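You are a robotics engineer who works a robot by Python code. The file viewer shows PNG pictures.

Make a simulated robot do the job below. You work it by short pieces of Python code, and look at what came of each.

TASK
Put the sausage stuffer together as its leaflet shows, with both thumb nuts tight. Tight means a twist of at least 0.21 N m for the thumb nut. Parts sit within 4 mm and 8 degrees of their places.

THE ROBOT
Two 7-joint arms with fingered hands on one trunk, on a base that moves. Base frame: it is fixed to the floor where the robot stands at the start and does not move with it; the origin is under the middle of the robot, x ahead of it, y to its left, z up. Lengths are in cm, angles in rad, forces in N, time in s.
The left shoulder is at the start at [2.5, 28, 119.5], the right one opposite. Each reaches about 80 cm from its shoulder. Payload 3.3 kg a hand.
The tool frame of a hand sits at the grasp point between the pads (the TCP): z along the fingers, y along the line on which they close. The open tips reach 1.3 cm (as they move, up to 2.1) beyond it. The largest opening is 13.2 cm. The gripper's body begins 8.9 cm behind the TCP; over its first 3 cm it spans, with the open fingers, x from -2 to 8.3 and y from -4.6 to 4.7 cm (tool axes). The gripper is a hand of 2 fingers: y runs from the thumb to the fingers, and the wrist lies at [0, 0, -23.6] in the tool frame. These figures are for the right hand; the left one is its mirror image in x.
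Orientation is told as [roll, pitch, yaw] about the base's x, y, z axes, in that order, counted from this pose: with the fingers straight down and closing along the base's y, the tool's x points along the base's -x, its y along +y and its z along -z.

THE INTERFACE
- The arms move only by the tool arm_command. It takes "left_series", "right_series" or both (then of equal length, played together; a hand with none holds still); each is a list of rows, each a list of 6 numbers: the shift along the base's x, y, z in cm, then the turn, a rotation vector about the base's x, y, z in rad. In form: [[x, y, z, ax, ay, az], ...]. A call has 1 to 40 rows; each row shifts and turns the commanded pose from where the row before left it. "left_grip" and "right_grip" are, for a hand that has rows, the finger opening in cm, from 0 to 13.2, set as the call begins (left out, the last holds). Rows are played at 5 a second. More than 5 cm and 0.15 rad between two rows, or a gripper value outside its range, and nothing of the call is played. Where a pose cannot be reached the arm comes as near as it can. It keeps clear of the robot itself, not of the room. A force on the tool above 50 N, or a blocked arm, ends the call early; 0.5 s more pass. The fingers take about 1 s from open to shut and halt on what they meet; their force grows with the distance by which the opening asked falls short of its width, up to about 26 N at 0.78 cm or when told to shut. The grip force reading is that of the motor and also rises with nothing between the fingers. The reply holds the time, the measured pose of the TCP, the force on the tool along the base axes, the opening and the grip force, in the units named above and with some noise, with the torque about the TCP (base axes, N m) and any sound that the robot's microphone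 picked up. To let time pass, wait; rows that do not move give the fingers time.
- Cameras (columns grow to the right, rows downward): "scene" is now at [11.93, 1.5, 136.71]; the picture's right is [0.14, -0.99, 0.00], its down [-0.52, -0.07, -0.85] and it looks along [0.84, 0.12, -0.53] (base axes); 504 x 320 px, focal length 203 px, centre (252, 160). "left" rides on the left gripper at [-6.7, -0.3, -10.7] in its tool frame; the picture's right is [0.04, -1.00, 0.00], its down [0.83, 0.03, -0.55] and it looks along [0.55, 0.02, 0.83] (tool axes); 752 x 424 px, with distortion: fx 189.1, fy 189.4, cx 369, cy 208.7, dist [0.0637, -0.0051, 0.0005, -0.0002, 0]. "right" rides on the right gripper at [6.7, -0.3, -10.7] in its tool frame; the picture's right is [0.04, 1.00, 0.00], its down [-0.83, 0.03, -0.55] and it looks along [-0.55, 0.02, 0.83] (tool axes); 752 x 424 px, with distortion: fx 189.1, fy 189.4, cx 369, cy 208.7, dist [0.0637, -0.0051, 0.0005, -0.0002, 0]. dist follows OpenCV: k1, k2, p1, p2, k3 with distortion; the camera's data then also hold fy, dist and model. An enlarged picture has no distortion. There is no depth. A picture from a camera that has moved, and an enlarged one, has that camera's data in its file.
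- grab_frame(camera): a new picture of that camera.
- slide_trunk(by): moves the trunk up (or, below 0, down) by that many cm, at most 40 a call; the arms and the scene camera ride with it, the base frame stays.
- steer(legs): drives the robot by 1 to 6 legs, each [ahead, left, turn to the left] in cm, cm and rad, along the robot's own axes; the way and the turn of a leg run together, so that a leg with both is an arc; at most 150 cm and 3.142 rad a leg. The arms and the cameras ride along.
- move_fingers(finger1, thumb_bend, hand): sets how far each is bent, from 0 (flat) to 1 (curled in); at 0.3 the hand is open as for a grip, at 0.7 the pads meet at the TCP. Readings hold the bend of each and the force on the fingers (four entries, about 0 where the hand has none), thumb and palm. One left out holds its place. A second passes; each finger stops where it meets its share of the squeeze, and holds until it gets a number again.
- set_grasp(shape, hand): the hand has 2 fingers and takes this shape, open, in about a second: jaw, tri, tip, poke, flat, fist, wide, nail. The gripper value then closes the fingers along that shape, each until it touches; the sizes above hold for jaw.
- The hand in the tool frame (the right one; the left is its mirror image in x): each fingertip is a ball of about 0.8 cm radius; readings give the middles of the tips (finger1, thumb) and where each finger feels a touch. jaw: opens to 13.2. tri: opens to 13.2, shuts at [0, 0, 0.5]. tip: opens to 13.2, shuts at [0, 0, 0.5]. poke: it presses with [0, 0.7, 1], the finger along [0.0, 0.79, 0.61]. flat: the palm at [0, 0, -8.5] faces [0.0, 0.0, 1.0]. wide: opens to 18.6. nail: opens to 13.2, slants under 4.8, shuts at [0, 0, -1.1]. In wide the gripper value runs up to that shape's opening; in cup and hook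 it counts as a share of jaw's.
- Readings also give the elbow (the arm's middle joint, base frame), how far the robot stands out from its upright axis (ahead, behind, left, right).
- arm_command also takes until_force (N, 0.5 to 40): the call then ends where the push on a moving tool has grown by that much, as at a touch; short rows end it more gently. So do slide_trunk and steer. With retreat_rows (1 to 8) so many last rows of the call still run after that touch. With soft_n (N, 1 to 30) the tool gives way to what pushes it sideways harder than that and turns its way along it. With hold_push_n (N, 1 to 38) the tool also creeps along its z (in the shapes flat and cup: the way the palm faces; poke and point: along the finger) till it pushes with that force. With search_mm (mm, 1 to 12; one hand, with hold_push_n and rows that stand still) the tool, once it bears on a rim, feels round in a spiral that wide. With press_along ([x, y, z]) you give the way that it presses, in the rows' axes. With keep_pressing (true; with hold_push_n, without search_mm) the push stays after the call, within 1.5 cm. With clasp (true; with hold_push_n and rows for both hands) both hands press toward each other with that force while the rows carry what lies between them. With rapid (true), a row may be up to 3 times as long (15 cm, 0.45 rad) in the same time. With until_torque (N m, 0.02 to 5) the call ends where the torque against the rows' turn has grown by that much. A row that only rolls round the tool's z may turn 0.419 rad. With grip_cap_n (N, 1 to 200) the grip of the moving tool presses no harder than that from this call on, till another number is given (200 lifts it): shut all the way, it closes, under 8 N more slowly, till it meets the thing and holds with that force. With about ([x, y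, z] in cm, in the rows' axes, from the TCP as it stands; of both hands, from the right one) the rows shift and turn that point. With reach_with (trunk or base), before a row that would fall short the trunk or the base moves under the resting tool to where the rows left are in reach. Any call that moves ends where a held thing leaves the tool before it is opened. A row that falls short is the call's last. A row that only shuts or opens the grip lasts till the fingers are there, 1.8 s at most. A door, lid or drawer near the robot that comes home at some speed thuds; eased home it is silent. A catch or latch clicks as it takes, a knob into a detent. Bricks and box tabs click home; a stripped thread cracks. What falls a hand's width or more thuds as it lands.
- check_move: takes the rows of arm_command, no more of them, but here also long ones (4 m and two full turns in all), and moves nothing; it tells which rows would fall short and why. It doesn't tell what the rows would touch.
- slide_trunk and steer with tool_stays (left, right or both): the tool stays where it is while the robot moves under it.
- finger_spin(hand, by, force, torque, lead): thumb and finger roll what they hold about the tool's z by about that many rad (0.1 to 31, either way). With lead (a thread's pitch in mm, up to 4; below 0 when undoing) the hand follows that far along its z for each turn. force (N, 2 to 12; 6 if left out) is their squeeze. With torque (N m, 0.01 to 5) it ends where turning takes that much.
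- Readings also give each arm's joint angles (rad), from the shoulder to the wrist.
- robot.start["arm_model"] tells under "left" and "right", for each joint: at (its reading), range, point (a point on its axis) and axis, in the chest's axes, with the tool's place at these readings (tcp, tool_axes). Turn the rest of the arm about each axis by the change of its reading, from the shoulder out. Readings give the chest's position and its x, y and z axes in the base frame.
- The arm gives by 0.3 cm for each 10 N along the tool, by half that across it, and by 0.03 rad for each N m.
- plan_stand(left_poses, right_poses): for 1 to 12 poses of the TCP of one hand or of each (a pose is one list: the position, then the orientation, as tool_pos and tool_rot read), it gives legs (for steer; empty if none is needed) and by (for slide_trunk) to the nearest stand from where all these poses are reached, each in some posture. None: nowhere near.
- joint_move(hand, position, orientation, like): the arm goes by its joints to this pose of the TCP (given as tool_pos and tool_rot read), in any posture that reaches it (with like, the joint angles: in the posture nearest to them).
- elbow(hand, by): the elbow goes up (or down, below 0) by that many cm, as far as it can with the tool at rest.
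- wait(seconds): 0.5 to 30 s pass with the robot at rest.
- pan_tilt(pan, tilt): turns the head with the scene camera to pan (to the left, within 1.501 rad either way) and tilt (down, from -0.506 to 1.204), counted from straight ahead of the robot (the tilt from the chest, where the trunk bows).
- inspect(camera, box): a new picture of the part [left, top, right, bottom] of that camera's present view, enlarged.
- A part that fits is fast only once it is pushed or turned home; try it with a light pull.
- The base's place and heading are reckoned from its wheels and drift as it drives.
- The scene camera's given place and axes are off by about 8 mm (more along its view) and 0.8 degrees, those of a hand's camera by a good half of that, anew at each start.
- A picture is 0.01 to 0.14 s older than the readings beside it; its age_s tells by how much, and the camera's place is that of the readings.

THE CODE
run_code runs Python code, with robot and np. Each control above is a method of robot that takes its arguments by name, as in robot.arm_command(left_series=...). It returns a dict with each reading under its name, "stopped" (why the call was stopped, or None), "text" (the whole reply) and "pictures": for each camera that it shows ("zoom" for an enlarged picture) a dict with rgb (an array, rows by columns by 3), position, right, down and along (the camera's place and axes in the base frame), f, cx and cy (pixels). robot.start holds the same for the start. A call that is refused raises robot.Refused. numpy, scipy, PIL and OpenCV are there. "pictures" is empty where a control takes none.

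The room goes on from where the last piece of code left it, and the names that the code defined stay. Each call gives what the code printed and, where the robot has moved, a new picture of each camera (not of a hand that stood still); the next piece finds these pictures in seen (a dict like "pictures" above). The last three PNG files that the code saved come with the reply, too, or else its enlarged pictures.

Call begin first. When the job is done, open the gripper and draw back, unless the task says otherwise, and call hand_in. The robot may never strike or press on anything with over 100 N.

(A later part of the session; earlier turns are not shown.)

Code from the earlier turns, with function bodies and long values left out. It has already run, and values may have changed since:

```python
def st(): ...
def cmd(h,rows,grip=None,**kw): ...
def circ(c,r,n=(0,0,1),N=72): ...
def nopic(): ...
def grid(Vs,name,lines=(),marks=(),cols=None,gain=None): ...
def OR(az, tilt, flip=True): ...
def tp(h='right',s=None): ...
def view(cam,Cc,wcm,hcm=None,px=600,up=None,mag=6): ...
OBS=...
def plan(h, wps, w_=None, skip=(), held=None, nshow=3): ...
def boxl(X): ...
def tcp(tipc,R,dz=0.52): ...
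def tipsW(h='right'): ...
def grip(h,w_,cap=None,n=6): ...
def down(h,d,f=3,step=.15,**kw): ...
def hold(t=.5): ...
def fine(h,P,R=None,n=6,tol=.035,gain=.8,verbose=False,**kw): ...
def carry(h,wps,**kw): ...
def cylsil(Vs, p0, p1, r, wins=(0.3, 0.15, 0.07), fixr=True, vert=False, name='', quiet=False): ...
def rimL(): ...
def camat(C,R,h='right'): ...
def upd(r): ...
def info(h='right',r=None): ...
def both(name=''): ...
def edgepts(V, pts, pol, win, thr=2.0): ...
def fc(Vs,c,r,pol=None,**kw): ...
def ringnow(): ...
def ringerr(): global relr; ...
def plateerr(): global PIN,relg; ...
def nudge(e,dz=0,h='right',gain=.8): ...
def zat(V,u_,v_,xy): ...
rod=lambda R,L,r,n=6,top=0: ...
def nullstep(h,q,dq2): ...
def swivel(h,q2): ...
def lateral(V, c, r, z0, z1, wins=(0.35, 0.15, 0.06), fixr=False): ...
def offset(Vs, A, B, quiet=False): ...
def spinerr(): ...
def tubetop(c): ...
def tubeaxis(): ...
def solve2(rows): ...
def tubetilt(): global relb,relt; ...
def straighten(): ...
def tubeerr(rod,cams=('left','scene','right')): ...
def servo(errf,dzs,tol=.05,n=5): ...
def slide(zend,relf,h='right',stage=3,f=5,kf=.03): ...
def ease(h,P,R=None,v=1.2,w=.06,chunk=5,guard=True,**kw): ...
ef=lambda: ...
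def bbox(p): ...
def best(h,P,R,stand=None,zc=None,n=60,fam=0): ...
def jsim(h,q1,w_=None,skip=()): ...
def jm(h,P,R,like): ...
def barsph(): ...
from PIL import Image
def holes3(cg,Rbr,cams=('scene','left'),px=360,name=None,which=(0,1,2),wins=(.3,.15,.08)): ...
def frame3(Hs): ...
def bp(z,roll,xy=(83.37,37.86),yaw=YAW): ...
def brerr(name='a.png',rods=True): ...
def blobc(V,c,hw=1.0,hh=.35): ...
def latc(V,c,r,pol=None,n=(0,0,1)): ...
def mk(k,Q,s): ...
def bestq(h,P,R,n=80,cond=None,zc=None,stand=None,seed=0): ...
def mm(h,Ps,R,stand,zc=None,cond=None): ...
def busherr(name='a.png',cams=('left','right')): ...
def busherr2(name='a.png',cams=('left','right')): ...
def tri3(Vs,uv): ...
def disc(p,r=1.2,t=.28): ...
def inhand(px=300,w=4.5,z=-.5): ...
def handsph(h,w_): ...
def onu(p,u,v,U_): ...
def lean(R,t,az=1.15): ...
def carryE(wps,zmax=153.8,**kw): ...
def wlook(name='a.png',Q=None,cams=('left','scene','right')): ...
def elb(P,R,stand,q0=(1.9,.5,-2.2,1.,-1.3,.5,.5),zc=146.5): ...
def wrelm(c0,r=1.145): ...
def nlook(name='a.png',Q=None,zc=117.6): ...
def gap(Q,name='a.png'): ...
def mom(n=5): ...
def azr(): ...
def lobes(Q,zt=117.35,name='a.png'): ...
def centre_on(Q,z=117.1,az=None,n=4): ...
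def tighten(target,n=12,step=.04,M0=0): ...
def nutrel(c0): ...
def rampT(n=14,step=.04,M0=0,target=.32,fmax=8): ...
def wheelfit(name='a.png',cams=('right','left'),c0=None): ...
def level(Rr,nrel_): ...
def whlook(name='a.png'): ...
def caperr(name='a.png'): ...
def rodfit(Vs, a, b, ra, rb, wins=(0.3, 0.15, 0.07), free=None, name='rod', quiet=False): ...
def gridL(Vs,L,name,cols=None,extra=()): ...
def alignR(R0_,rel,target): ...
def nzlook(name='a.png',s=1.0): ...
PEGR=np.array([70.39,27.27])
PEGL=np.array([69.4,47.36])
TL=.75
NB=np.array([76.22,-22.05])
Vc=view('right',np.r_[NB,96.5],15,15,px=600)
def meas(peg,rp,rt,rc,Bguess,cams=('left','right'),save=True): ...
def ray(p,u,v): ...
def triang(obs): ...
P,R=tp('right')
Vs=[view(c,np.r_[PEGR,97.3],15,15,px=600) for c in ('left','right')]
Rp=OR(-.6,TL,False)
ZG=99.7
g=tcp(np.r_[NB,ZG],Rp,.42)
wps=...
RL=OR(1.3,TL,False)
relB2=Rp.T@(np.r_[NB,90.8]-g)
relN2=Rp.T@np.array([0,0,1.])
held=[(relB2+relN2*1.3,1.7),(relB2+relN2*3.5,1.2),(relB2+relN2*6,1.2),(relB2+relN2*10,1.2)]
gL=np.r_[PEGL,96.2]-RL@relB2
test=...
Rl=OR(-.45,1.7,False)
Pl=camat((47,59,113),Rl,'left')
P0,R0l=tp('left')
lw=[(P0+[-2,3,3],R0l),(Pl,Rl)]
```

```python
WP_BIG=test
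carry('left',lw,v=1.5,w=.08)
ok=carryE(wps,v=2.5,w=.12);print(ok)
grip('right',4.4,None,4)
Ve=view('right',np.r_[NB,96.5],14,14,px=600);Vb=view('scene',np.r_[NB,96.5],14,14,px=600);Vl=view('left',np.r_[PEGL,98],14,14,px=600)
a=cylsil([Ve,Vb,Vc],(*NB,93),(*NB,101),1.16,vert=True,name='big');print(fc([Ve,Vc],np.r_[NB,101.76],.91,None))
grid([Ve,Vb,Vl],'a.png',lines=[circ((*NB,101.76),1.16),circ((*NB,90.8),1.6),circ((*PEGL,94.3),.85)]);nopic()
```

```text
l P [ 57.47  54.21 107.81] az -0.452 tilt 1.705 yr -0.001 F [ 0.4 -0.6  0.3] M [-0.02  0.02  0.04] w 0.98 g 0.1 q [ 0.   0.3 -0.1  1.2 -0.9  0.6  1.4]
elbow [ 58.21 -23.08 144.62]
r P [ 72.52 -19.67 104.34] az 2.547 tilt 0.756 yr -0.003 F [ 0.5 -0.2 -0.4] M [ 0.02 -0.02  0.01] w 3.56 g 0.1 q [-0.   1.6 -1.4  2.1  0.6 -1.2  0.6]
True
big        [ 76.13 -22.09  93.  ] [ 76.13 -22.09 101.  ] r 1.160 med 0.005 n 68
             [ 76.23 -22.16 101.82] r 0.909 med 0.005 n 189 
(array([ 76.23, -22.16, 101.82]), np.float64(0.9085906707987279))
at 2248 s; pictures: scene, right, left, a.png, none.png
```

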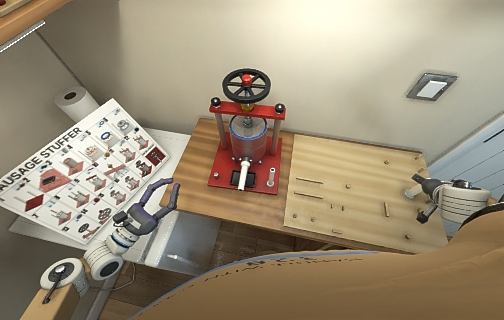

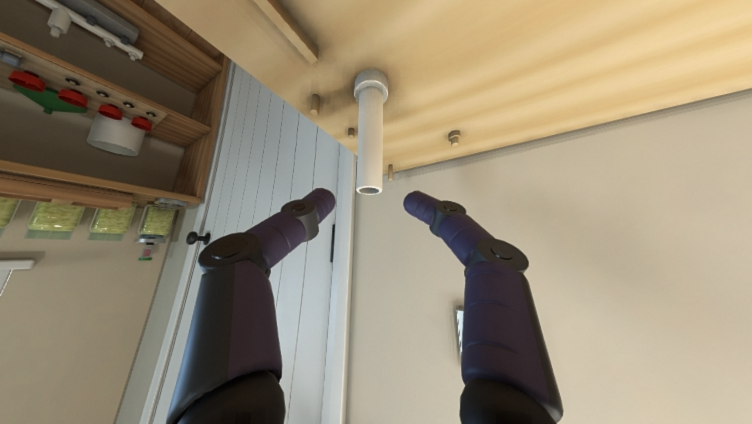

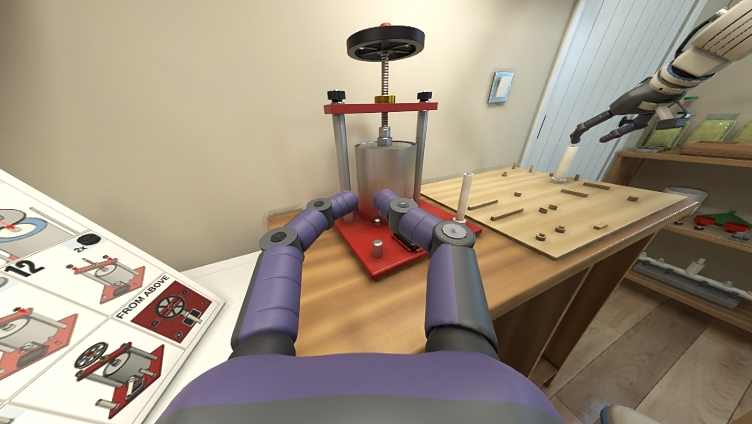

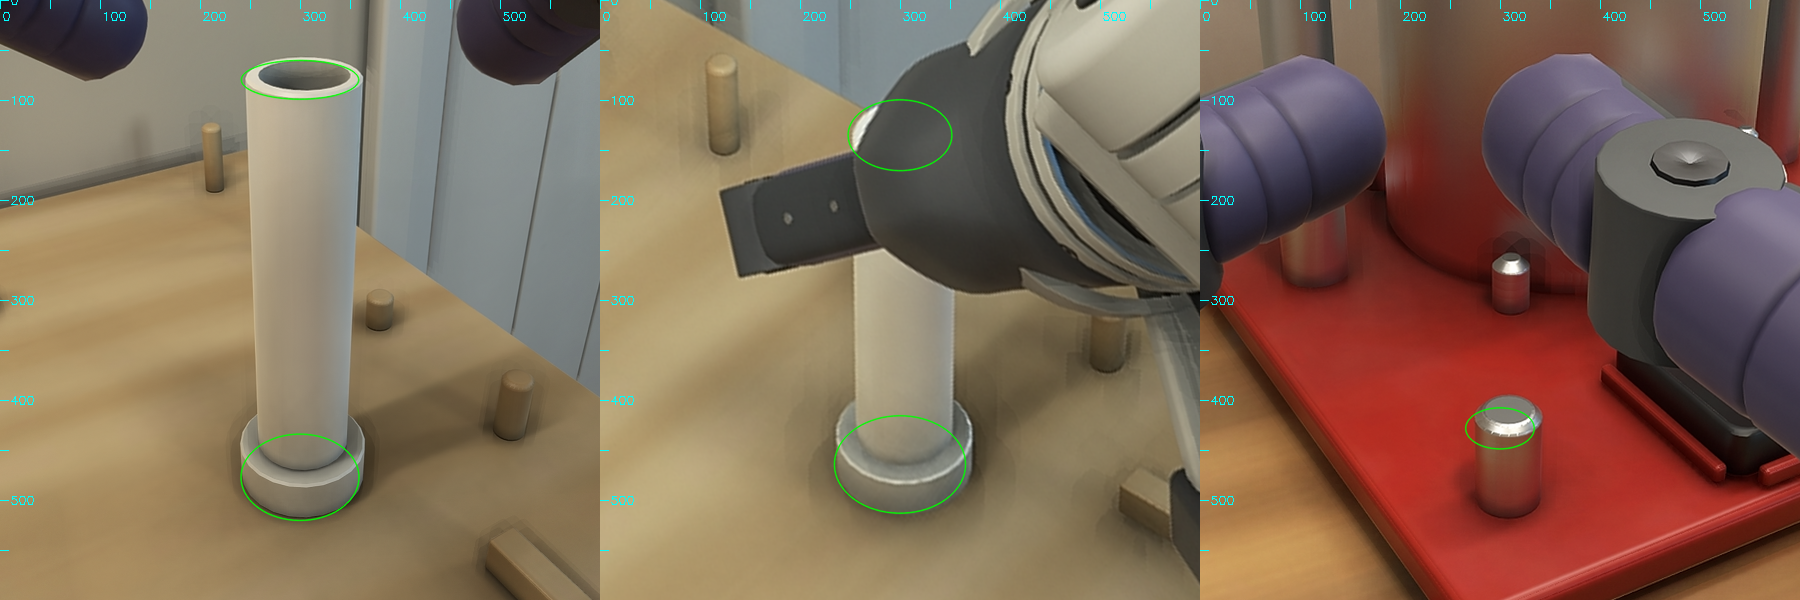

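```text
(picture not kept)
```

```python
grip('left',4,None,3)
NB=np.array([76.17,-22.12]);g=tcp(np.r_[NB,ZG],Rp,.40)
carry('right',[(g-Rp[:,2]*1,Rp)],v=.7)
e=fine('right',g,Rp,n=4,tol=.05,gain=.7,until_force=3);print(e);info();print(tipsW(),tipsW().mean(0),st().get('right_touch'))
Vf=view('right',np.r_[NB,96.7],14,14,px=600);Vb=view('scene',np.r_[NB,96.5],14,14,px=600)
a=cylsil([Ve,Vf,Vc],(*NB,93),(*NB,101),1.16,vert=True,name='big')
grid([Vf,Vb],'a.png',lines=[circ((*NB,ZG),1.16),circ((*NB,101.76),1.16),circ((*NB,90.8),1.6)],marks=[tipsW().mean(0)]);nopic()
```

```text
r P [ 75.35 -21.5  100.62] az 2.535 tilt 0.751 yr 0.004 F [-0.1  0.1  0.8] M [0.01 0.02 0.  ] w 4.30 g 0.0 q [ 0.   1.5 -1.4  1.9  0.3 -1.   0.8]
[-0.04 -0.03  0.1 ]
r P [ 75.99 -21.94  99.89] az 2.542 tilt 0.749 yr 0.002 F [-1.5  0.2  0. ] M [ 0.02  0.02 -0.03] w 4.30 g 0.0 q [ 0.   1.5 -1.4  1.9  0.2 -1.   0.8]
[[ 77.91 -19.68  99.5 ]
 [ 74.6  -24.6   99.5 ]] [ 76.26 -22.14  99.5 ] None
big        [ 76.14 -22.09  93.  ] [ 76.14 -22.09 101.  ] r 1.160 med 0.006 n 79
at 2256 s; pictures: scene, right, left, a.png, none.png
```

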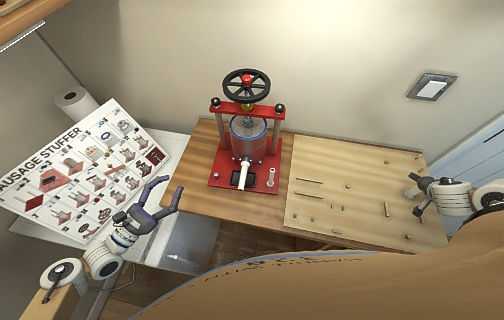

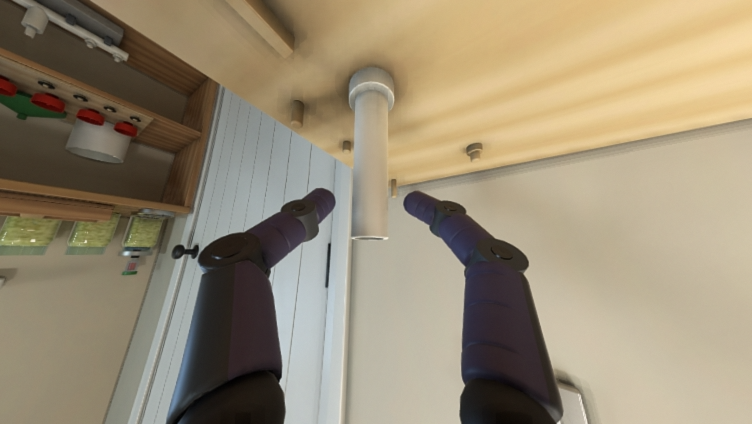

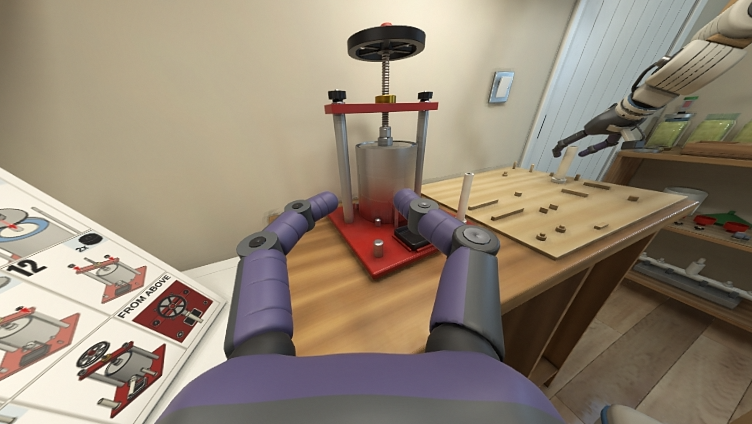

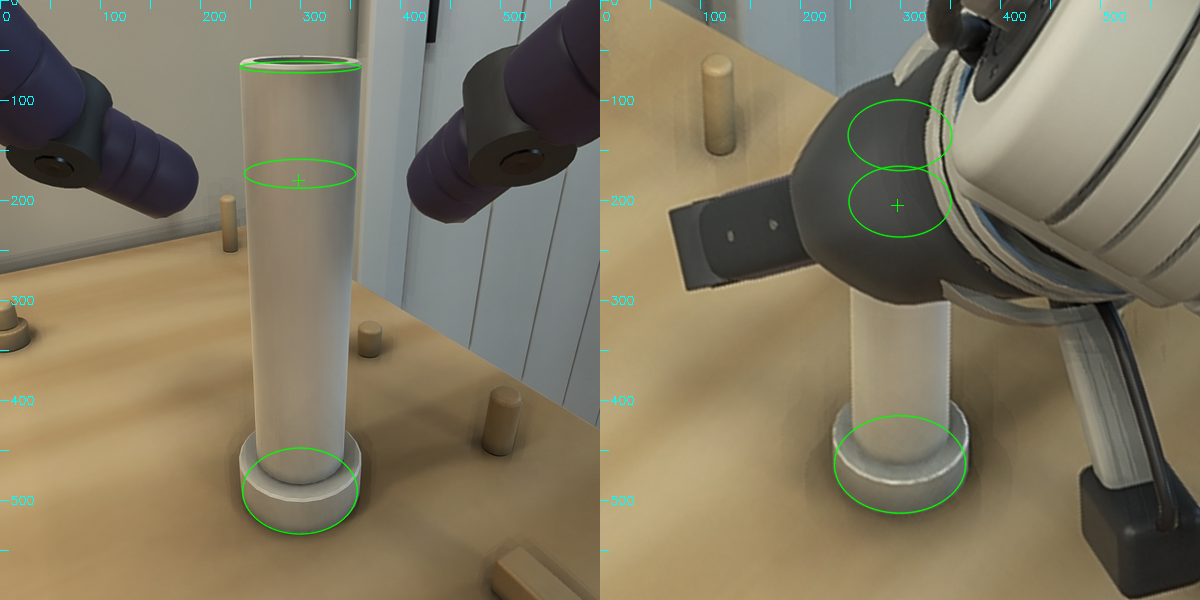

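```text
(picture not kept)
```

```python
nudge(np.array([np.cos(-.6),np.sin(-.6)])*.1,gain=1);print(tipsW().mean(0))
r=grip('right',0,12,10);info();print(r['right_finger forces'],r.get('right_touch'),r['right_fingertips'],tipsW().mean(0))
Pg,Rg=tp('right')
r=cmd('right',[[0,0,.25,0,0,0]]*4+[[0]*6]*2,until_force=5);info();print(r['stopped'],r['right_finger forces'],r.get('right_touch'))
hold(8);info();print(st().get('right_touch'))
Vf=view('right',np.r_[NB,97.5],14,14,px=600);Vb=view('scene',np.r_[NB,97.5],14,14,px=600)
relB=Rg.T@(np.r_[NB,90.8]-Pg);relN=Rg.T@np.array([0,0,1.]);P,R=tp('right')
grid([Vf,Vb],'a.png',lines=[circ(P+R@relB,1.6),circ(P+R@(relB+relN*10.95),1.16)]);nopic()
```

```text
[ 76.38 -22.24  99.48]
r P [ 76.1  -22.04  99.87] az 2.542 tilt 0.749 yr 0.002 F [-1.   0.2  0.7] M [0.01 0.02 0.  ] w 1.80 g 12.1 q [ 0.   1.5 -1.4  1.9  0.2 -1.   0.8]
[11.0, 0.0, 0.0, 0.0, 10.8, 0.0] [[0.06, 1.26, 0.55], [0.09, -0.93, 0.46]] [[0.01, 1.63, 0.49], [-0.05, -1.55, 0.37]] [ 76.38 -22.18  99.57]
r P [ 76.07 -22.14 101.06] az 2.542 tilt 0.749 yr 0.002 F [0.1 0.2 0.4] M [0.04 0.06 0.  ] w 1.80 g 12.0 q [ 0.   1.6 -1.4  1.9  0.2 -1.   0.9]
None [11.0, 0.0, 0.0, 0.0, 10.7, 0.1] [[-0.01, 1.2, 0.53], [0.17, -0.98, 0.39]]
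r P [ 76.07 -22.14 101.06] az 2.542 tilt 0.749 yr 0.002 F [0.6 0.6 0.1] M [0.03 0.04 0.03] w 1.80 g 12.2 q [ 0.   1.6 -1.4  1.9  0.2 -1.   0.9]
[[0.04, 1.22, 0.48], [0.02, -0.98, 0.36]]
at 2270 s; pictures: scene, right, a.png, none.png
```

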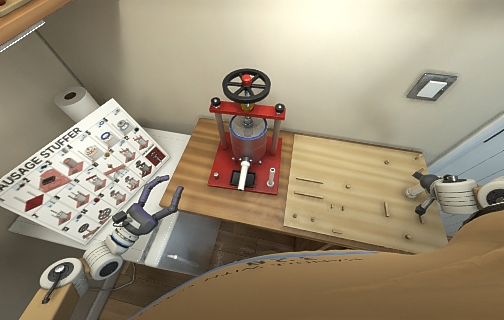

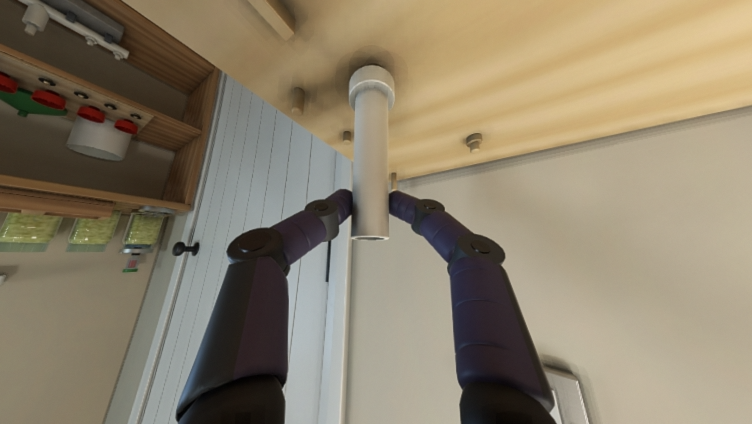

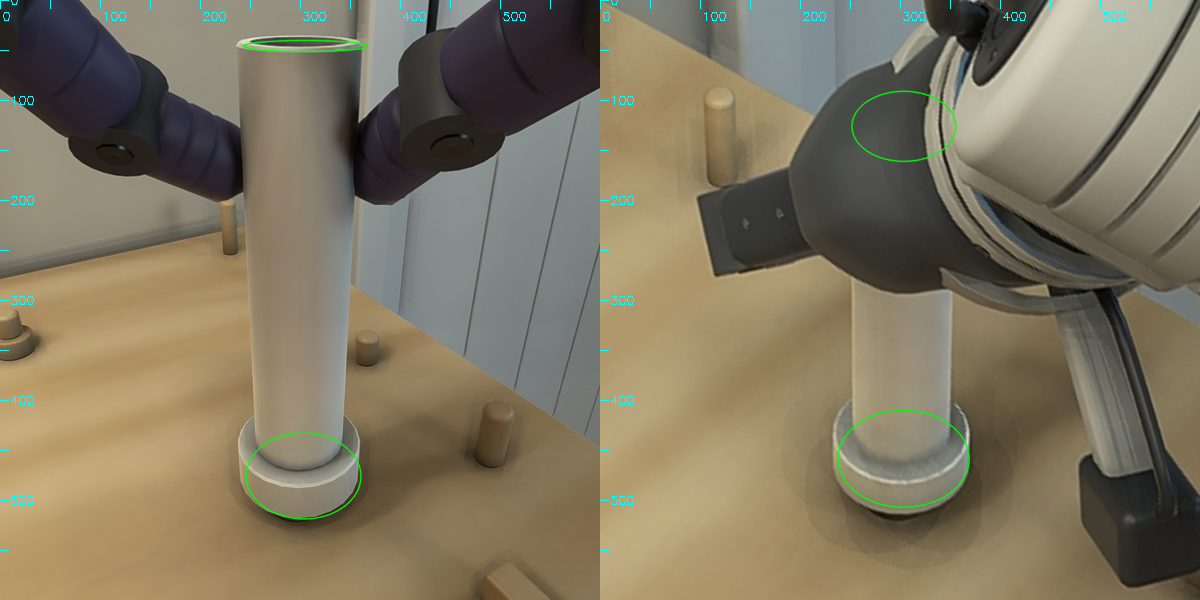

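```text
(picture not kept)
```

```python
r=cmd('right',[[0,0,.3,0,0,0]]*12+[[0]*6]*2,until_force=4);info();print(r['stopped'],r.get('right_touch'))
hold(3);info();print(st().get('right_touch'))
for k in ('nozB','nozBc'): OBS.pop(k,None)
held=[(relB+relN*1.3,1.7),(relB+relN*3.5,1.2),(relB+relN*6,1.2),(relB+relN*10,1.2)]
gL=np.r_[PEGL,96.2]-RL@relB;print(gL,relB)
w1=[((84,-13,106),OR(-.3,TL,False)),((86,-4,106),OR(0,TL,False)),((84,9,106),OR(.45,TL,False)),((78,19,108.5),OR(.85,TL,False))]
w2=[((76,27,109.5),OR(1.05,TL,False)),((74,32,109.5),OR(1.2,TL,False)),((70,37,109.8),OR(1.3,TL,False)),((69,46,109),RL),(gL,RL)]
plan('right',w1+w2,held=held,nshow=4)
Vf=view('right',np.r_[NB,99],20,20,px=600);P,R=tp('right');grid([Vf],'a.png',lines=[circ(P+R@relB,1.6),circ(P+R@(relB+relN*10.95),1.16)]);nopic()
```

```text
r P [ 76.02 -21.99 104.37] az 2.543 tilt 0.749 yr 0.004 F [-0.4 -0.1  0. ] M [-0.05  0.01  0.  ] w 1.80 g 12.2 q [ 0.1  1.7 -1.3  2.   0.1 -1.   0.9]
None [[0.06, 1.17, 0.51], [0.17, -0.99, 0.36]]
r P [ 76.   -21.99 104.36] az 2.542 tilt 0.749 yr 0.002 F [-0.5  0.3  0.1] M [-0.   -0.02  0.03] w 1.80 g 12.3 q [ 0.1  1.7 -1.3  2.   0.1 -1.   0.9]
[[0.06, 1.14, 0.54], [0.03, -1.04, 0.44]]
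[ 69.33  47.27 105.27] [ 6.1  -0.05  6.71]
 -> [ 84. -13. 106.] margin 0.48 [ 0.1  1.6 -1.   2.  -0.1 -0.9  0.7] table-HELD 4.2; stick6-HELD 6.6; stick5-HELD 7.1; stick4-HELD 7.6
 -> [ 86.  -4. 106.] margin 0.51 [ 0.2  1.5 -1.   2.  -0.1 -0.9  0.4] table-HELD 5.7; wall-HELD 9.2; shelf-elbow 14.9; pegA-HELD 15.6
 -> [ 84.   9. 106.] margin 0.47 [ 0.2  1.3 -0.9  2.  -0.2 -0.8 -0. ] table-HELD 5.7; wall-HELD 9.4; bridge0-j1 13.4; nutR-j1 14.0
 -> [ 78.   19.  108.5] margin 0.36 [ 0.3  1.2 -0.9  2.2 -0.4 -0.7 -0.2] table-HELD 6.0; bridge0-HELD 6.7; nutR-HELD 7.4; tubeR-HELD 7.8
 -> [ 76.   27.  109.5] margin 0.37 [ 0.5  0.9 -0.9  2.1 -0.7 -0.7 -0.2] bridge0-j2 3.2; nozS-HELD 3.2; nutR-j2 4.0; tubeR-j2 4.4
 -> [ 74.   32.  109.5] margin 0.45 [ 0.6  0.8 -1.   2.  -0.8 -0.6 -0.2] wheelA-tip 2.5; cyl-HELD 2.6; nozS-HELD 2.8; bridge0-j2 3.0
 -> [ 70.   37.  109.8] margin 0.51 [ 0.8  0.7 -1.1  2.  -0.8 -0.7 -0.2] wheelA-tip 2.5; nozcol-HELD 2.6; cyl-tip 2.7; noz4-HELD 3.0
 -> [ 69.  46. 109.] margin 0.57 [ 0.8  0.4 -1.2  1.7 -0.7 -0.7 -0.2] wheelA-j1 2.5; noz4-HELD 2.9; noz3-HELD 3.0; noz5-HELD 3.1
 -> [ 69.33  47.27 105.27] margin 0.72 [ 0.8  0.3 -1.2  1.5 -0.6 -0.7 -0.4] pegL-HELD 1.3; wheelA-j1 3.8; table-HELD 3.9; cyl-j1 3.9
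  check: every row is in reach
at 2276 s; pictures: scene, right, a.png, none.png
```

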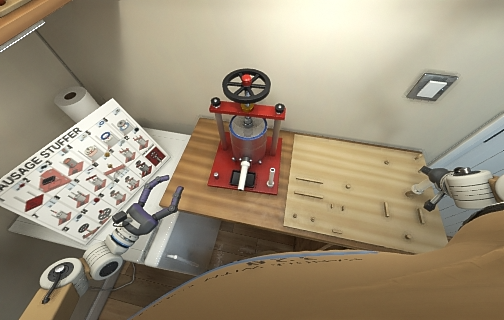

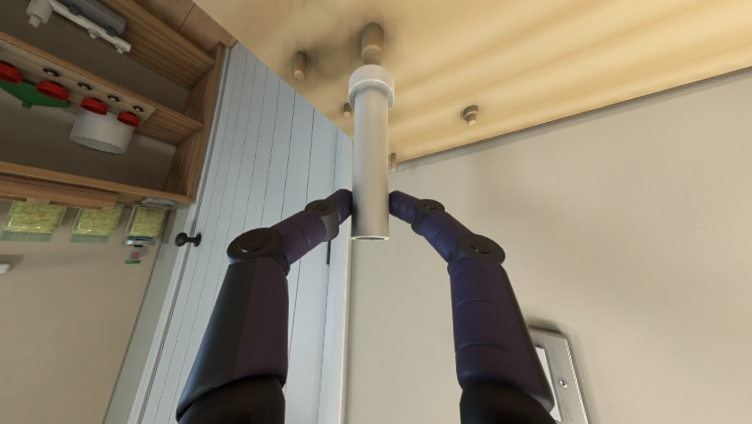

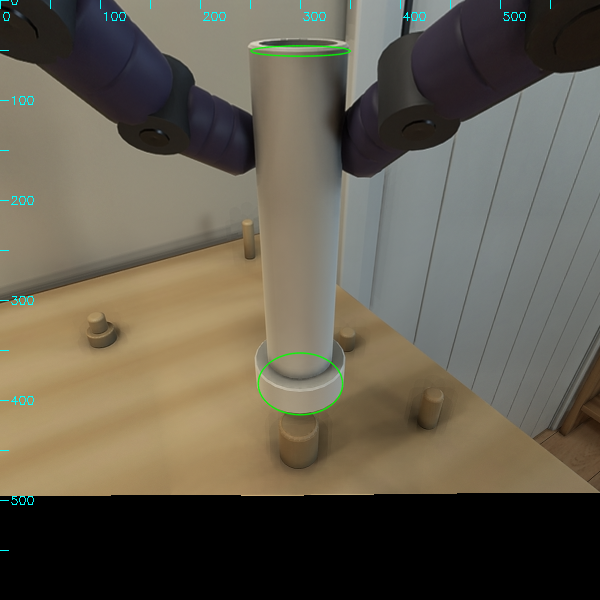

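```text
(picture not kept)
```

```python
ok=carryE([(tp('right')[0]+[0,0,1.5],tp('right')[1])]+w1,v=1.6,w=.08);print(ok,st().get('right_touch'),st()['right_elbow'])
P,R=tp('right');B=P+R@relB
Vs=[view(c,B+[0,0,5],20,20,px=500) for c in ('left','right','scene')]
grid(Vs,'a.png',lines=[circ(B,1.6),circ(P+R@(relB+relN*10.95),1.16)]);nopic()
plan('right',w2,held=held,nshow=4)
```

```text
elbow [ 63.05 -17.68 136.55]
r P [ 78.01  19.01 108.52] az -2.291 tilt 0.756 yr 0.001 F [ 0.4 -0.1 -0.1] M [ 0.01 -0.02 -0.01] w 1.79 g 12.2 q [ 0.5  1.2 -1.1  2.2 -0.3 -0.7 -0.2]
True [[-0.11, 1.19, 0.49], [0.1, -0.99, 0.38]] [65.21, -7.27, 136.55]
 -> [ 76.   27.  109.5] margin 0.37 [ 0.6  1.  -1.   2.1 -0.6 -0.7 -0.2] bridge0-j2 3.2; nozS-HELD 3.2; nutR-j2 4.0; tubeR-j2 4.4
 -> [ 74.   32.  109.5] margin 0.45 [ 0.7  0.8 -1.   2.  -0.7 -0.6 -0.2] wheelA-tip 2.5; cyl-HELD 2.6; nozS-HELD 2.8; bridge0-j2 3.0
 -> [ 70.   37.  109.8] margin 0.51 [ 0.8  0.7 -1.1  2.  -0.8 -0.7 -0.2] wheelA-tip 2.5; nozcol-HELD 2.6; cyl-tip 2.7; noz4-HELD 3.0
 -> [ 69.  46. 109.] margin 0.57 [ 0.8  0.4 -1.2  1.7 -0.7 -0.7 -0.2] wheelA-j1 2.5; noz4-HELD 2.9; noz3-HELD 3.0; noz5-HELD 3.1
 -> [ 69.33  47.27 105.27] margin 0.73 [ 0.8  0.3 -1.2  1.5 -0.6 -0.7 -0.4] pegL-HELD 1.3; wheelA-j1 3.8; table-HELD 3.9; cyl-j1 3.9
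  check: every row is in reach
at 2291 s; pictures: scene, right, a.png, none.png
```

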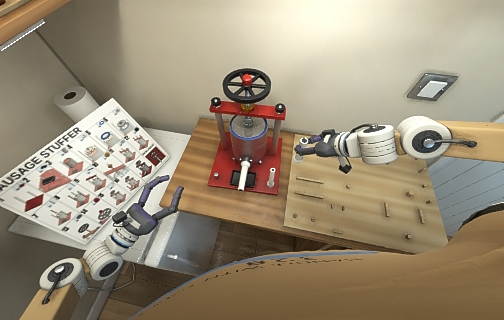

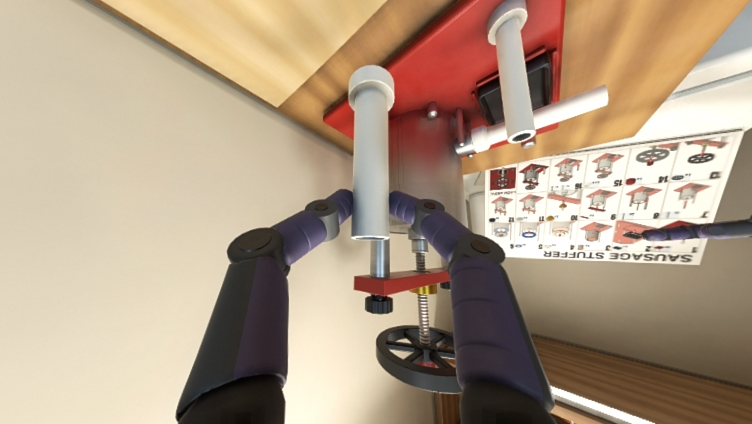

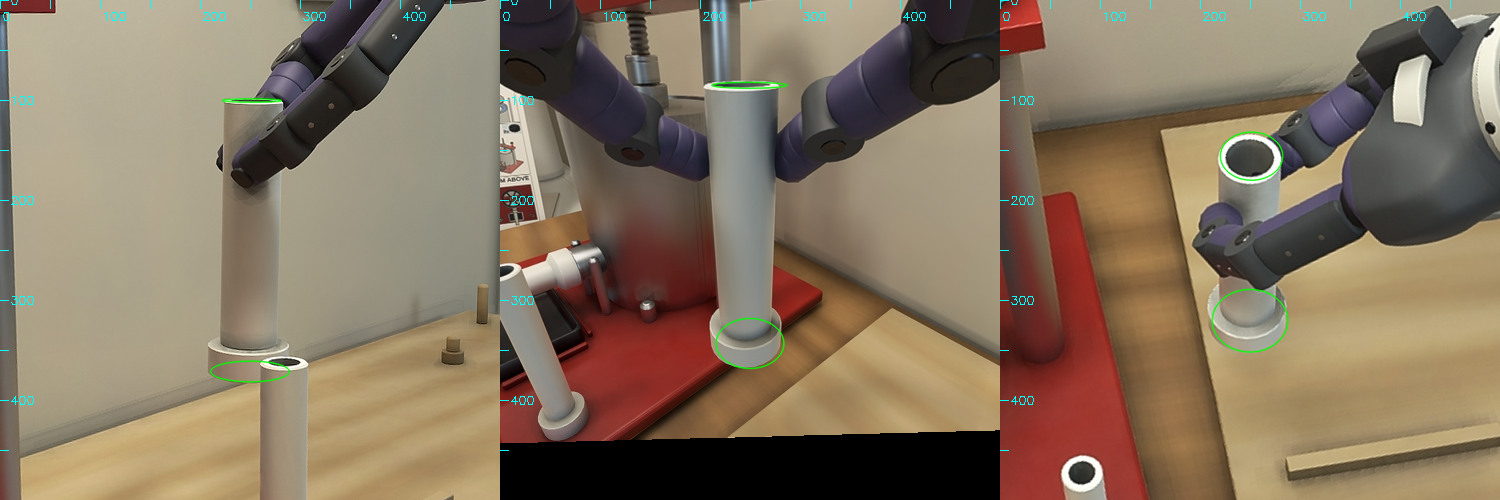

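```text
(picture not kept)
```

```python
ok=carryE(w2,v=1.0,w=.06);print(ok,st().get('right_touch'),st()['right_elbow'])
P,R=tp('right');B=P+R@relB;print(B,R@relN)
Vs=[view(c,np.r_[PEGL,99],18,18,px=500) for c in ('left','right','scene')]
grid(Vs,'b.png',lines=[circ(B,1.6),circ(P+R@(relB+relN*10.95),1.16),circ((*PEGL,94.3),.85)])
if ok: e,e2=meas(PEGL,.85,1.16,1.6,B)
```

```text
elbow [ 66.65   5.98 127.92]
r P [ 69.2   47.2  105.23] az -1.842 tilt 0.748 yr -0.004 F [0.1 0.5 0.1] M [0.01 0.01 0.01] w 1.79 g 12.2 q [ 0.8  0.4 -1.3  1.6 -0.6 -0.7 -0.3]
True [[-0.06, 1.19, 0.5], [-0.02, -0.98, 0.36]] [64.93, 16.66, 127.92]
[69.3  47.27 96.16] [-0.01  0.    1.  ]
need [ 0.21 -0.27]  left -0.142 (r 1.17 0.85) right -0.276 (r 1.14 0.85)
need [ 0.18 -0.28]  left -0.170 (r 1.64 0.85) right -0.250 (r 1.61 0.85)
at 2308 s; pictures: scene, right, b.png, a.png, none.png
```

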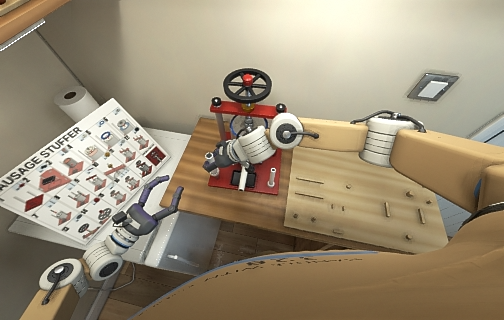

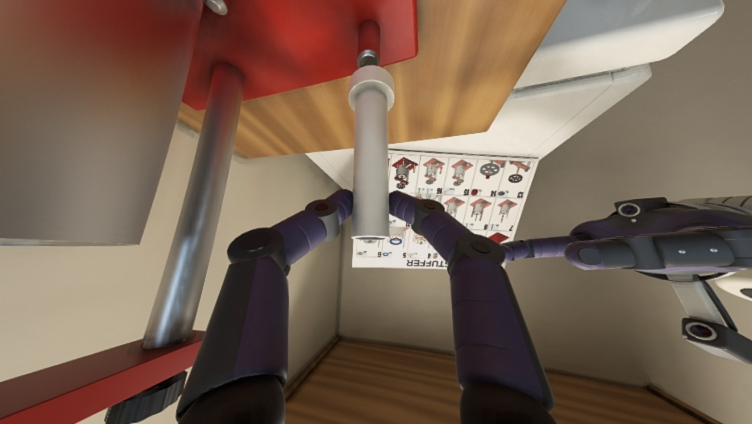

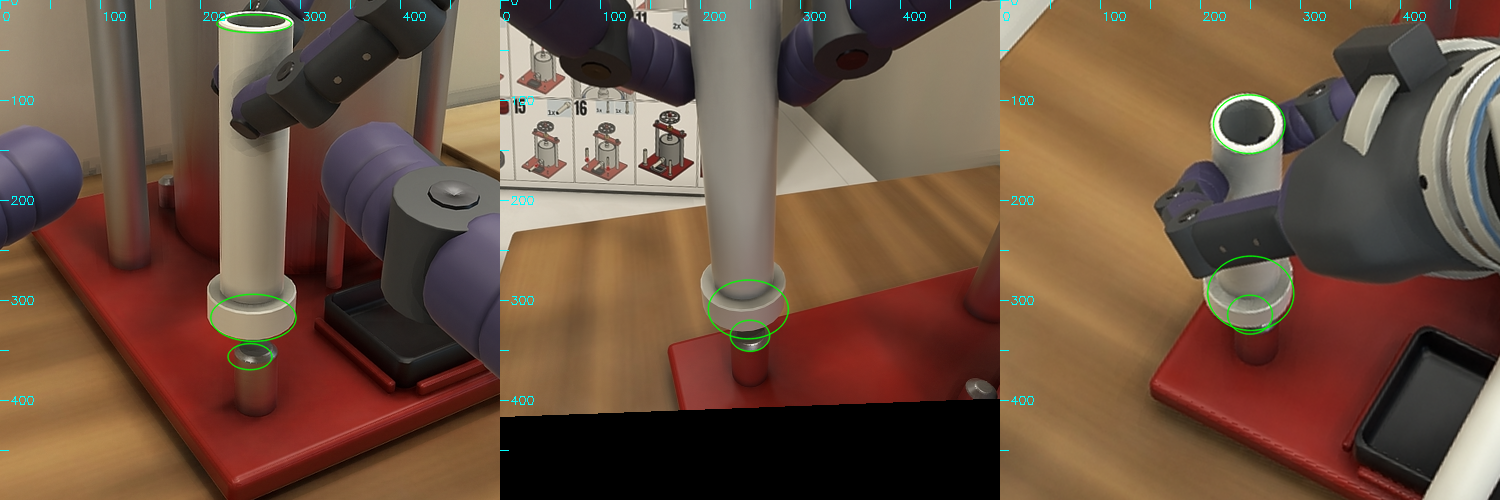

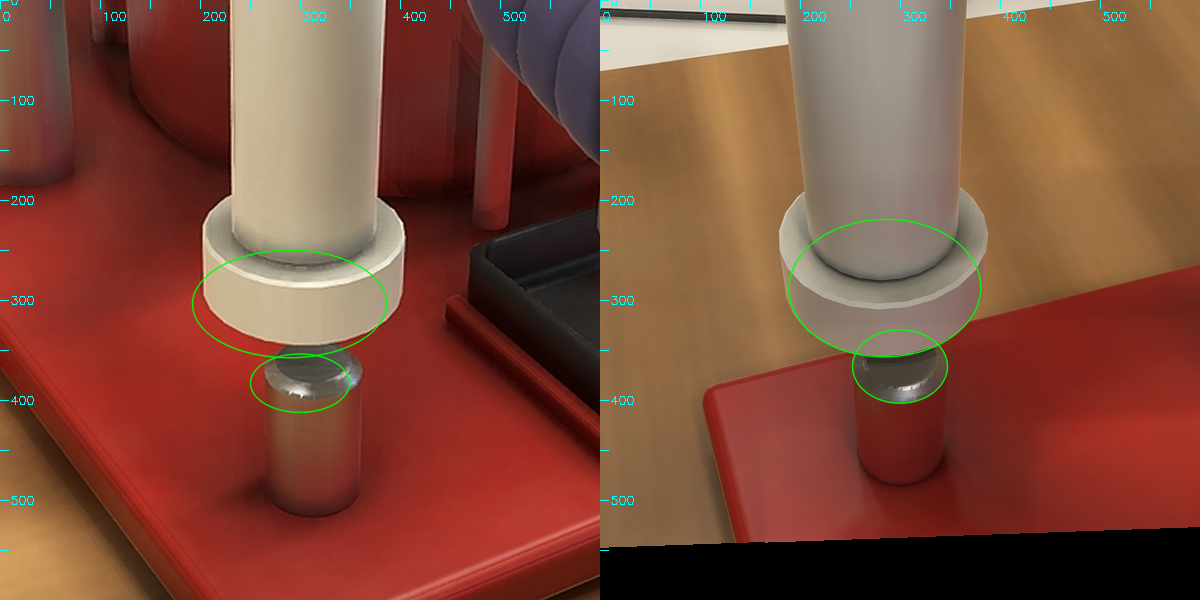

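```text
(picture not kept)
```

```python
nudge(e2,dz=-.8,gain=.85)
for i in range(4):
    P,R=tp('right');B=P+R@relB
    e,e2=meas(PEGL,.85,1.16,1.6,np.r_[PEGL,B[2]])
    if np.linalg.norm(e2)<.08 or i==3: break
    nudge(e2,gain=.7)
info();print(B)
```

```text
need [ 0.04 -0.07]  left -0.043 (r 1.16 0.84) right -0.059 (r 1.18 0.86)
need [ 0.04 -0.1 ]  left -0.073 (r 1.63 0.84) right -0.066 (r 1.62 0.86)
need [ 0.04 -0.06]  left -0.037 (r 1.16 0.85) right -0.055 (r 1.18 0.86)
need [ 0.04 -0.1 ]  left -0.071 (r 1.63 0.85) right -0.064 (r 1.61 0.86)
need [0.   0.05]  left 0.046 (r 1.16 0.85) right 0.008 (r 1.19 0.86)
need [-0.02  0.03]  left 0.015 (r 1.63 0.85) right 0.027 (r 1.61 0.86)
r P [ 69.39  46.87 104.49] az -1.844 tilt 0.748 yr -0.004 F [ 0.5  0.2 -0.9] M [0.   0.   0.01] w 1.79 g 12.1 q [ 0.8  0.4 -1.3  1.6 -0.5 -0.7 -0.4]
[69.49 46.94 95.42]
at 2310 s; pictures: scene, right, a.png, none.png
```

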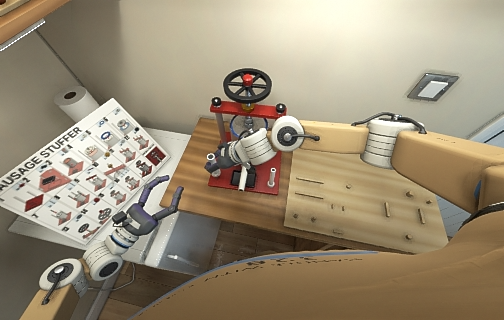

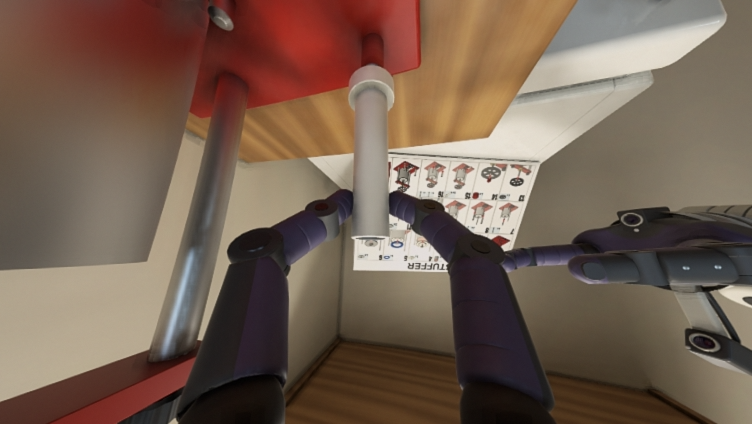

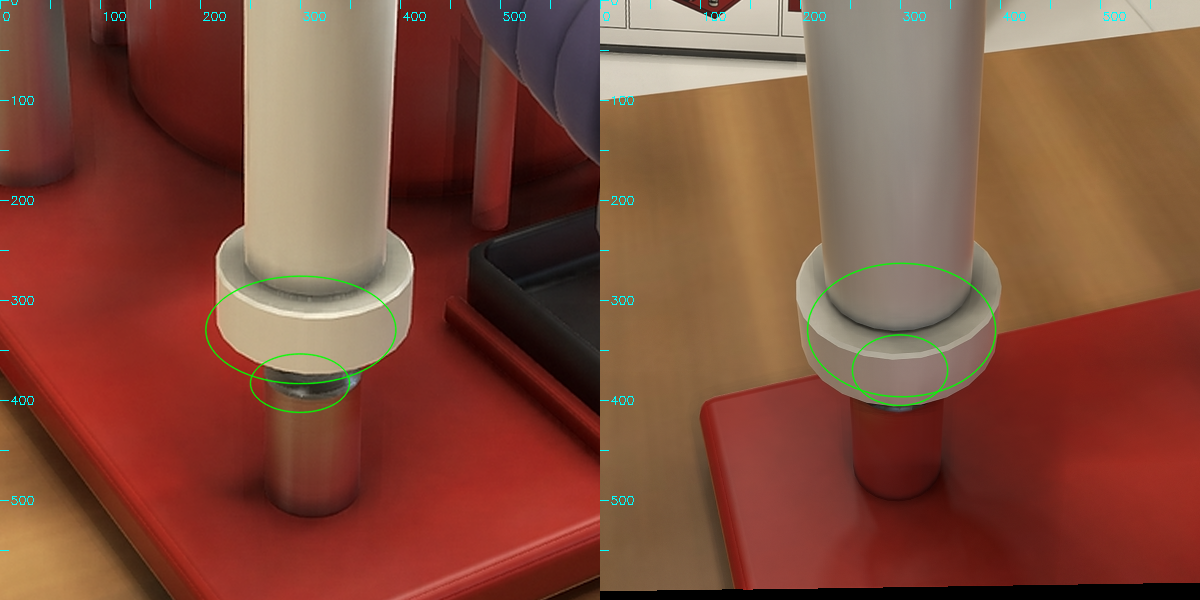

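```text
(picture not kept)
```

```python
r=down('right',2.0,f=3,step=.15);info();print(r['stopped'],r.get('right_touch'))
if not r['stopped']:
    r=cmd('right',[[0,0,-.12,0,0,0]]*15+[[0]*6]*2,until_force=2.5);info();print(r['stopped'])
Vs=[view(c,np.r_[PEGL,97.3],15,15,px=600) for c in ('left','right')]
P,R=tp('right');B=P+R@relB;print(B)
grid(Vs,'a.png',lines=[circ((*PEGL,91.88),1.6),circ((*PEGL,91.88+10.95),1.16)]);nopic()
```

```text
r P [ 69.45  46.81 102.7 ] az -1.842 tilt 0.748 yr -0.004 F [-0.8 -0.2 -1.4] M [-0.01 -0.01  0.  ] w 1.79 g 11.4 q [ 0.8  0.4 -1.3  1.5 -0.5 -0.6 -0.4]
None [[-0.02, 1.26, 0.53], [-0.01, -1.04, 0.37]]
r P [ 69.3   46.81 100.74] az -1.843 tilt 0.750 yr -0.004 F [0.7 0.7 2.3] M [ 0.02 -0.    0.02] w 1.79 g 12.0 q [ 0.8  0.3 -1.4  1.5 -0.4 -0.6 -0.5]
None
[69.41 46.89 91.67]
at 2317 s; pictures: scene, right, a.png, none.png
```

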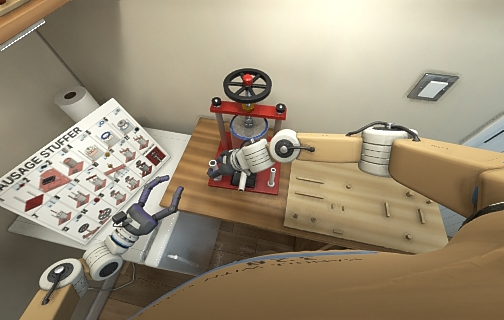

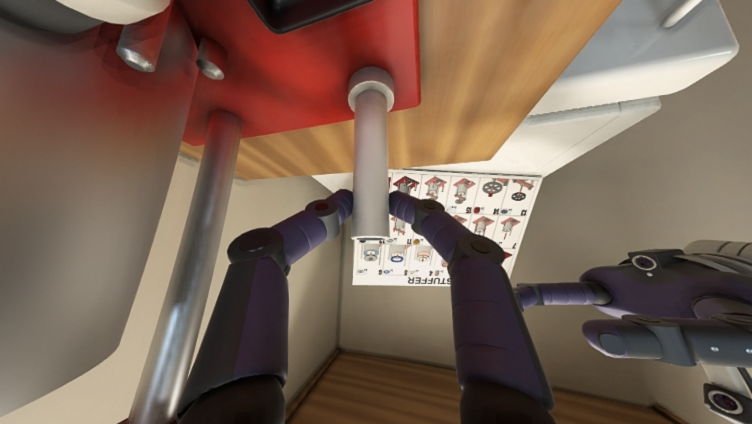

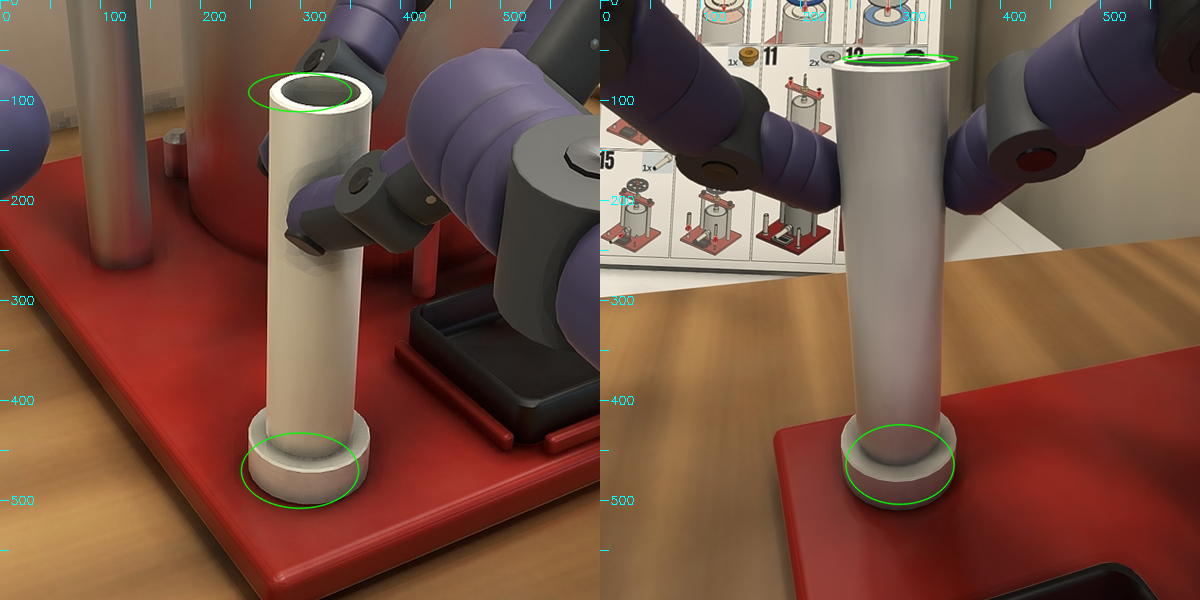

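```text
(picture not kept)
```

```python
grip('right',4.2,None,6);P,R=tp('right');info();print(st().get('right_touch'))
OBS['nozB']=(*PEGL,1.2,102.85);OBS['nozBc']=(*PEGL,1.65,93.1)
wps=[(P-R[:,2]*3,R),(P-R[:,2]*5+[0,0,3],R),((67,42,111),OR(1.3,.7,False))]
plan('right',wps,nshow=4)
```

```text
r P [ 69.4   46.86 100.86] az -1.843 tilt 0.749 yr -0.004 F [-0.2  0.  -0.9] M [ 0.01 -0.02 -0.04] w 4.21 g 0.1 q [ 0.8  0.3 -1.4  1.5 -0.4 -0.6 -0.5]
None
 -> [ 68.85  44.9  103.06] margin 0.75 [ 0.7  0.4 -1.2  1.6 -0.5 -0.7 -0.5] nozB-tip 0.9; cyl-j1 2.9; wheelA-j1 3.0; nozS-cam 5.3
 -> [ 68.47  43.59 107.52] margin 0.74 [ 0.7  0.4 -1.1  1.8 -0.7 -0.8 -0.3] nozB-tip 1.9; cyl-j1 2.9; wheelA-j1 3.0; nozS-cam 5.9
 -> [ 67.  42. 111.] margin 0.49 [ 0.9  0.5 -1.2  1.9 -1.  -0.8  0.1] wheelA-j1 3.5; cyl-mid 4.9; nozB-tip 5.8; bridge3-j1 7.6
  check: every row is in reach
at 2320 s; pictures: scene, right
```

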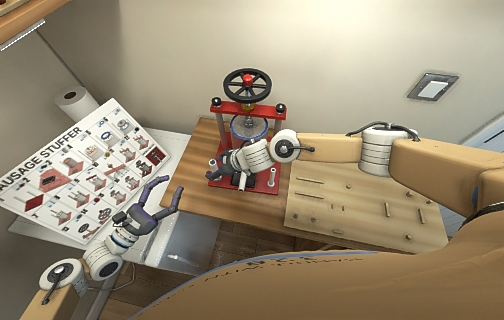

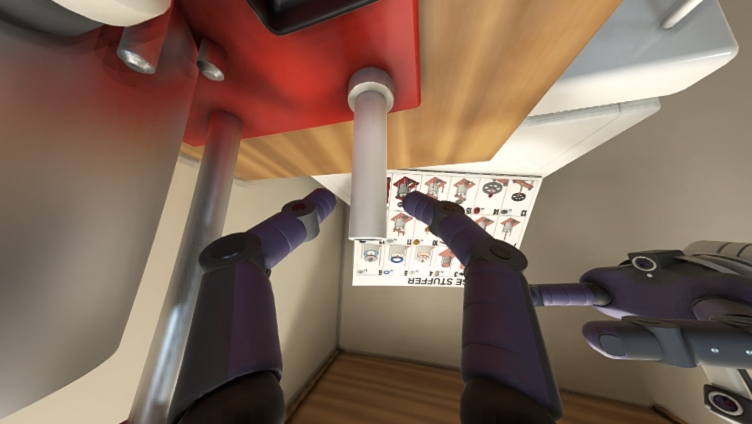

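```python
ok=carryE(wps,v=1.0,w=.06)
wps=[((69,33,110),OR(1.25,.65,False)),((71,24,109),OR(1.1,.6,False)),((74,14,108),OR(1.0,.7,False))]
plan('right',wps,nshow=4)
```

```text
elbow [ 68.97   3.34 130.83]
r P [ 66.98  42.12 111.14] az -1.832 tilt 0.696 yr 0.000 F [-0.4 -0.2  0.6] M [-0.02 -0.01  0.01] w 4.21 g 0.0 q [ 0.9  0.5 -1.2  1.9 -1.  -0.8  0.1]
 -> [ 69.  33. 110.] margin 0.39 [ 1.   0.8 -1.4  2.1 -0.9 -0.7  0.1] wheelA-j1 4.1; cyl-tip 5.3; bridge0-j1 7.1; bridge1-j1 7.3
 -> [ 71.  24. 109.] margin 0.26 [ 0.9  1.  -1.3  2.2 -0.8 -0.7  0.2] nozS-tip 5.2; wheelA-tip 5.8; cyl-tip 5.9; bridge0-j1 6.9
 -> [ 74.  14. 108.] margin 0.24 [ 0.3  1.4 -1.1  2.2 -0.2 -0.5 -0.3] nozS-tip 5.4; bridge0-tip 8.6; nutR-tip 9.4; tubeR-tip 9.8
  check: every row is in reach
at 2326 s; pictures: scene, right
```

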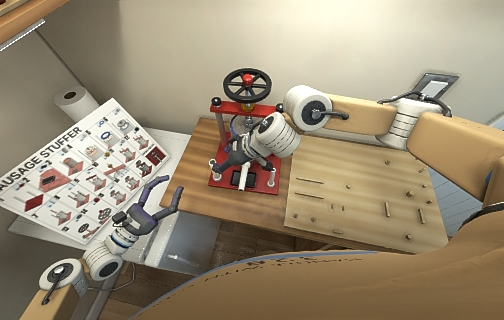

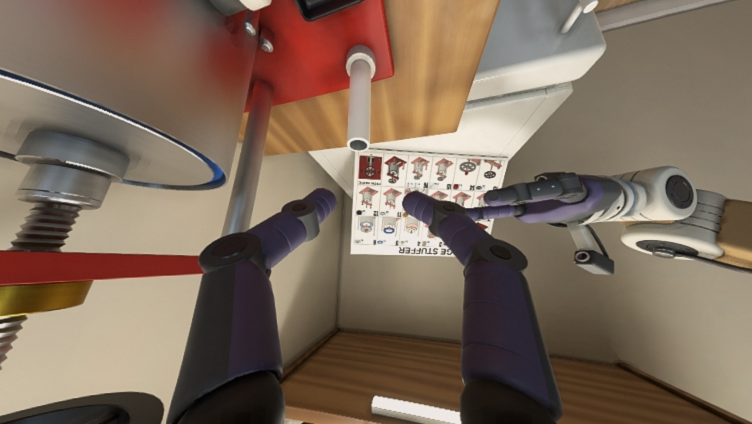

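```python
ok=carryE(wps,v=1.5,w=.08)
Vs=[view(c,(78,37.5,108),44,44,px=800) for c in ('left','scene','right')]
for V,n in zip(Vs,('a','b','c')): Image.fromarray(np.asarray(V['rgb']).astype(np.uint8)).save(n+'.png')
```

```text
elbow [ 61.17 -21.14 140.63]
r P [ 74.17  14.14 107.96] az -2.140 tilt 0.701 yr -0.004 F [-0.7  0.6 -0.2] M [-0.02 -0.02 -0.03] w 4.21 g 0.0 q [ 0.4  1.4 -1.1  2.2 -0.2 -0.5 -0.3]
at 2337 s; pictures: scene, right, a.png, b.png, c.png
```

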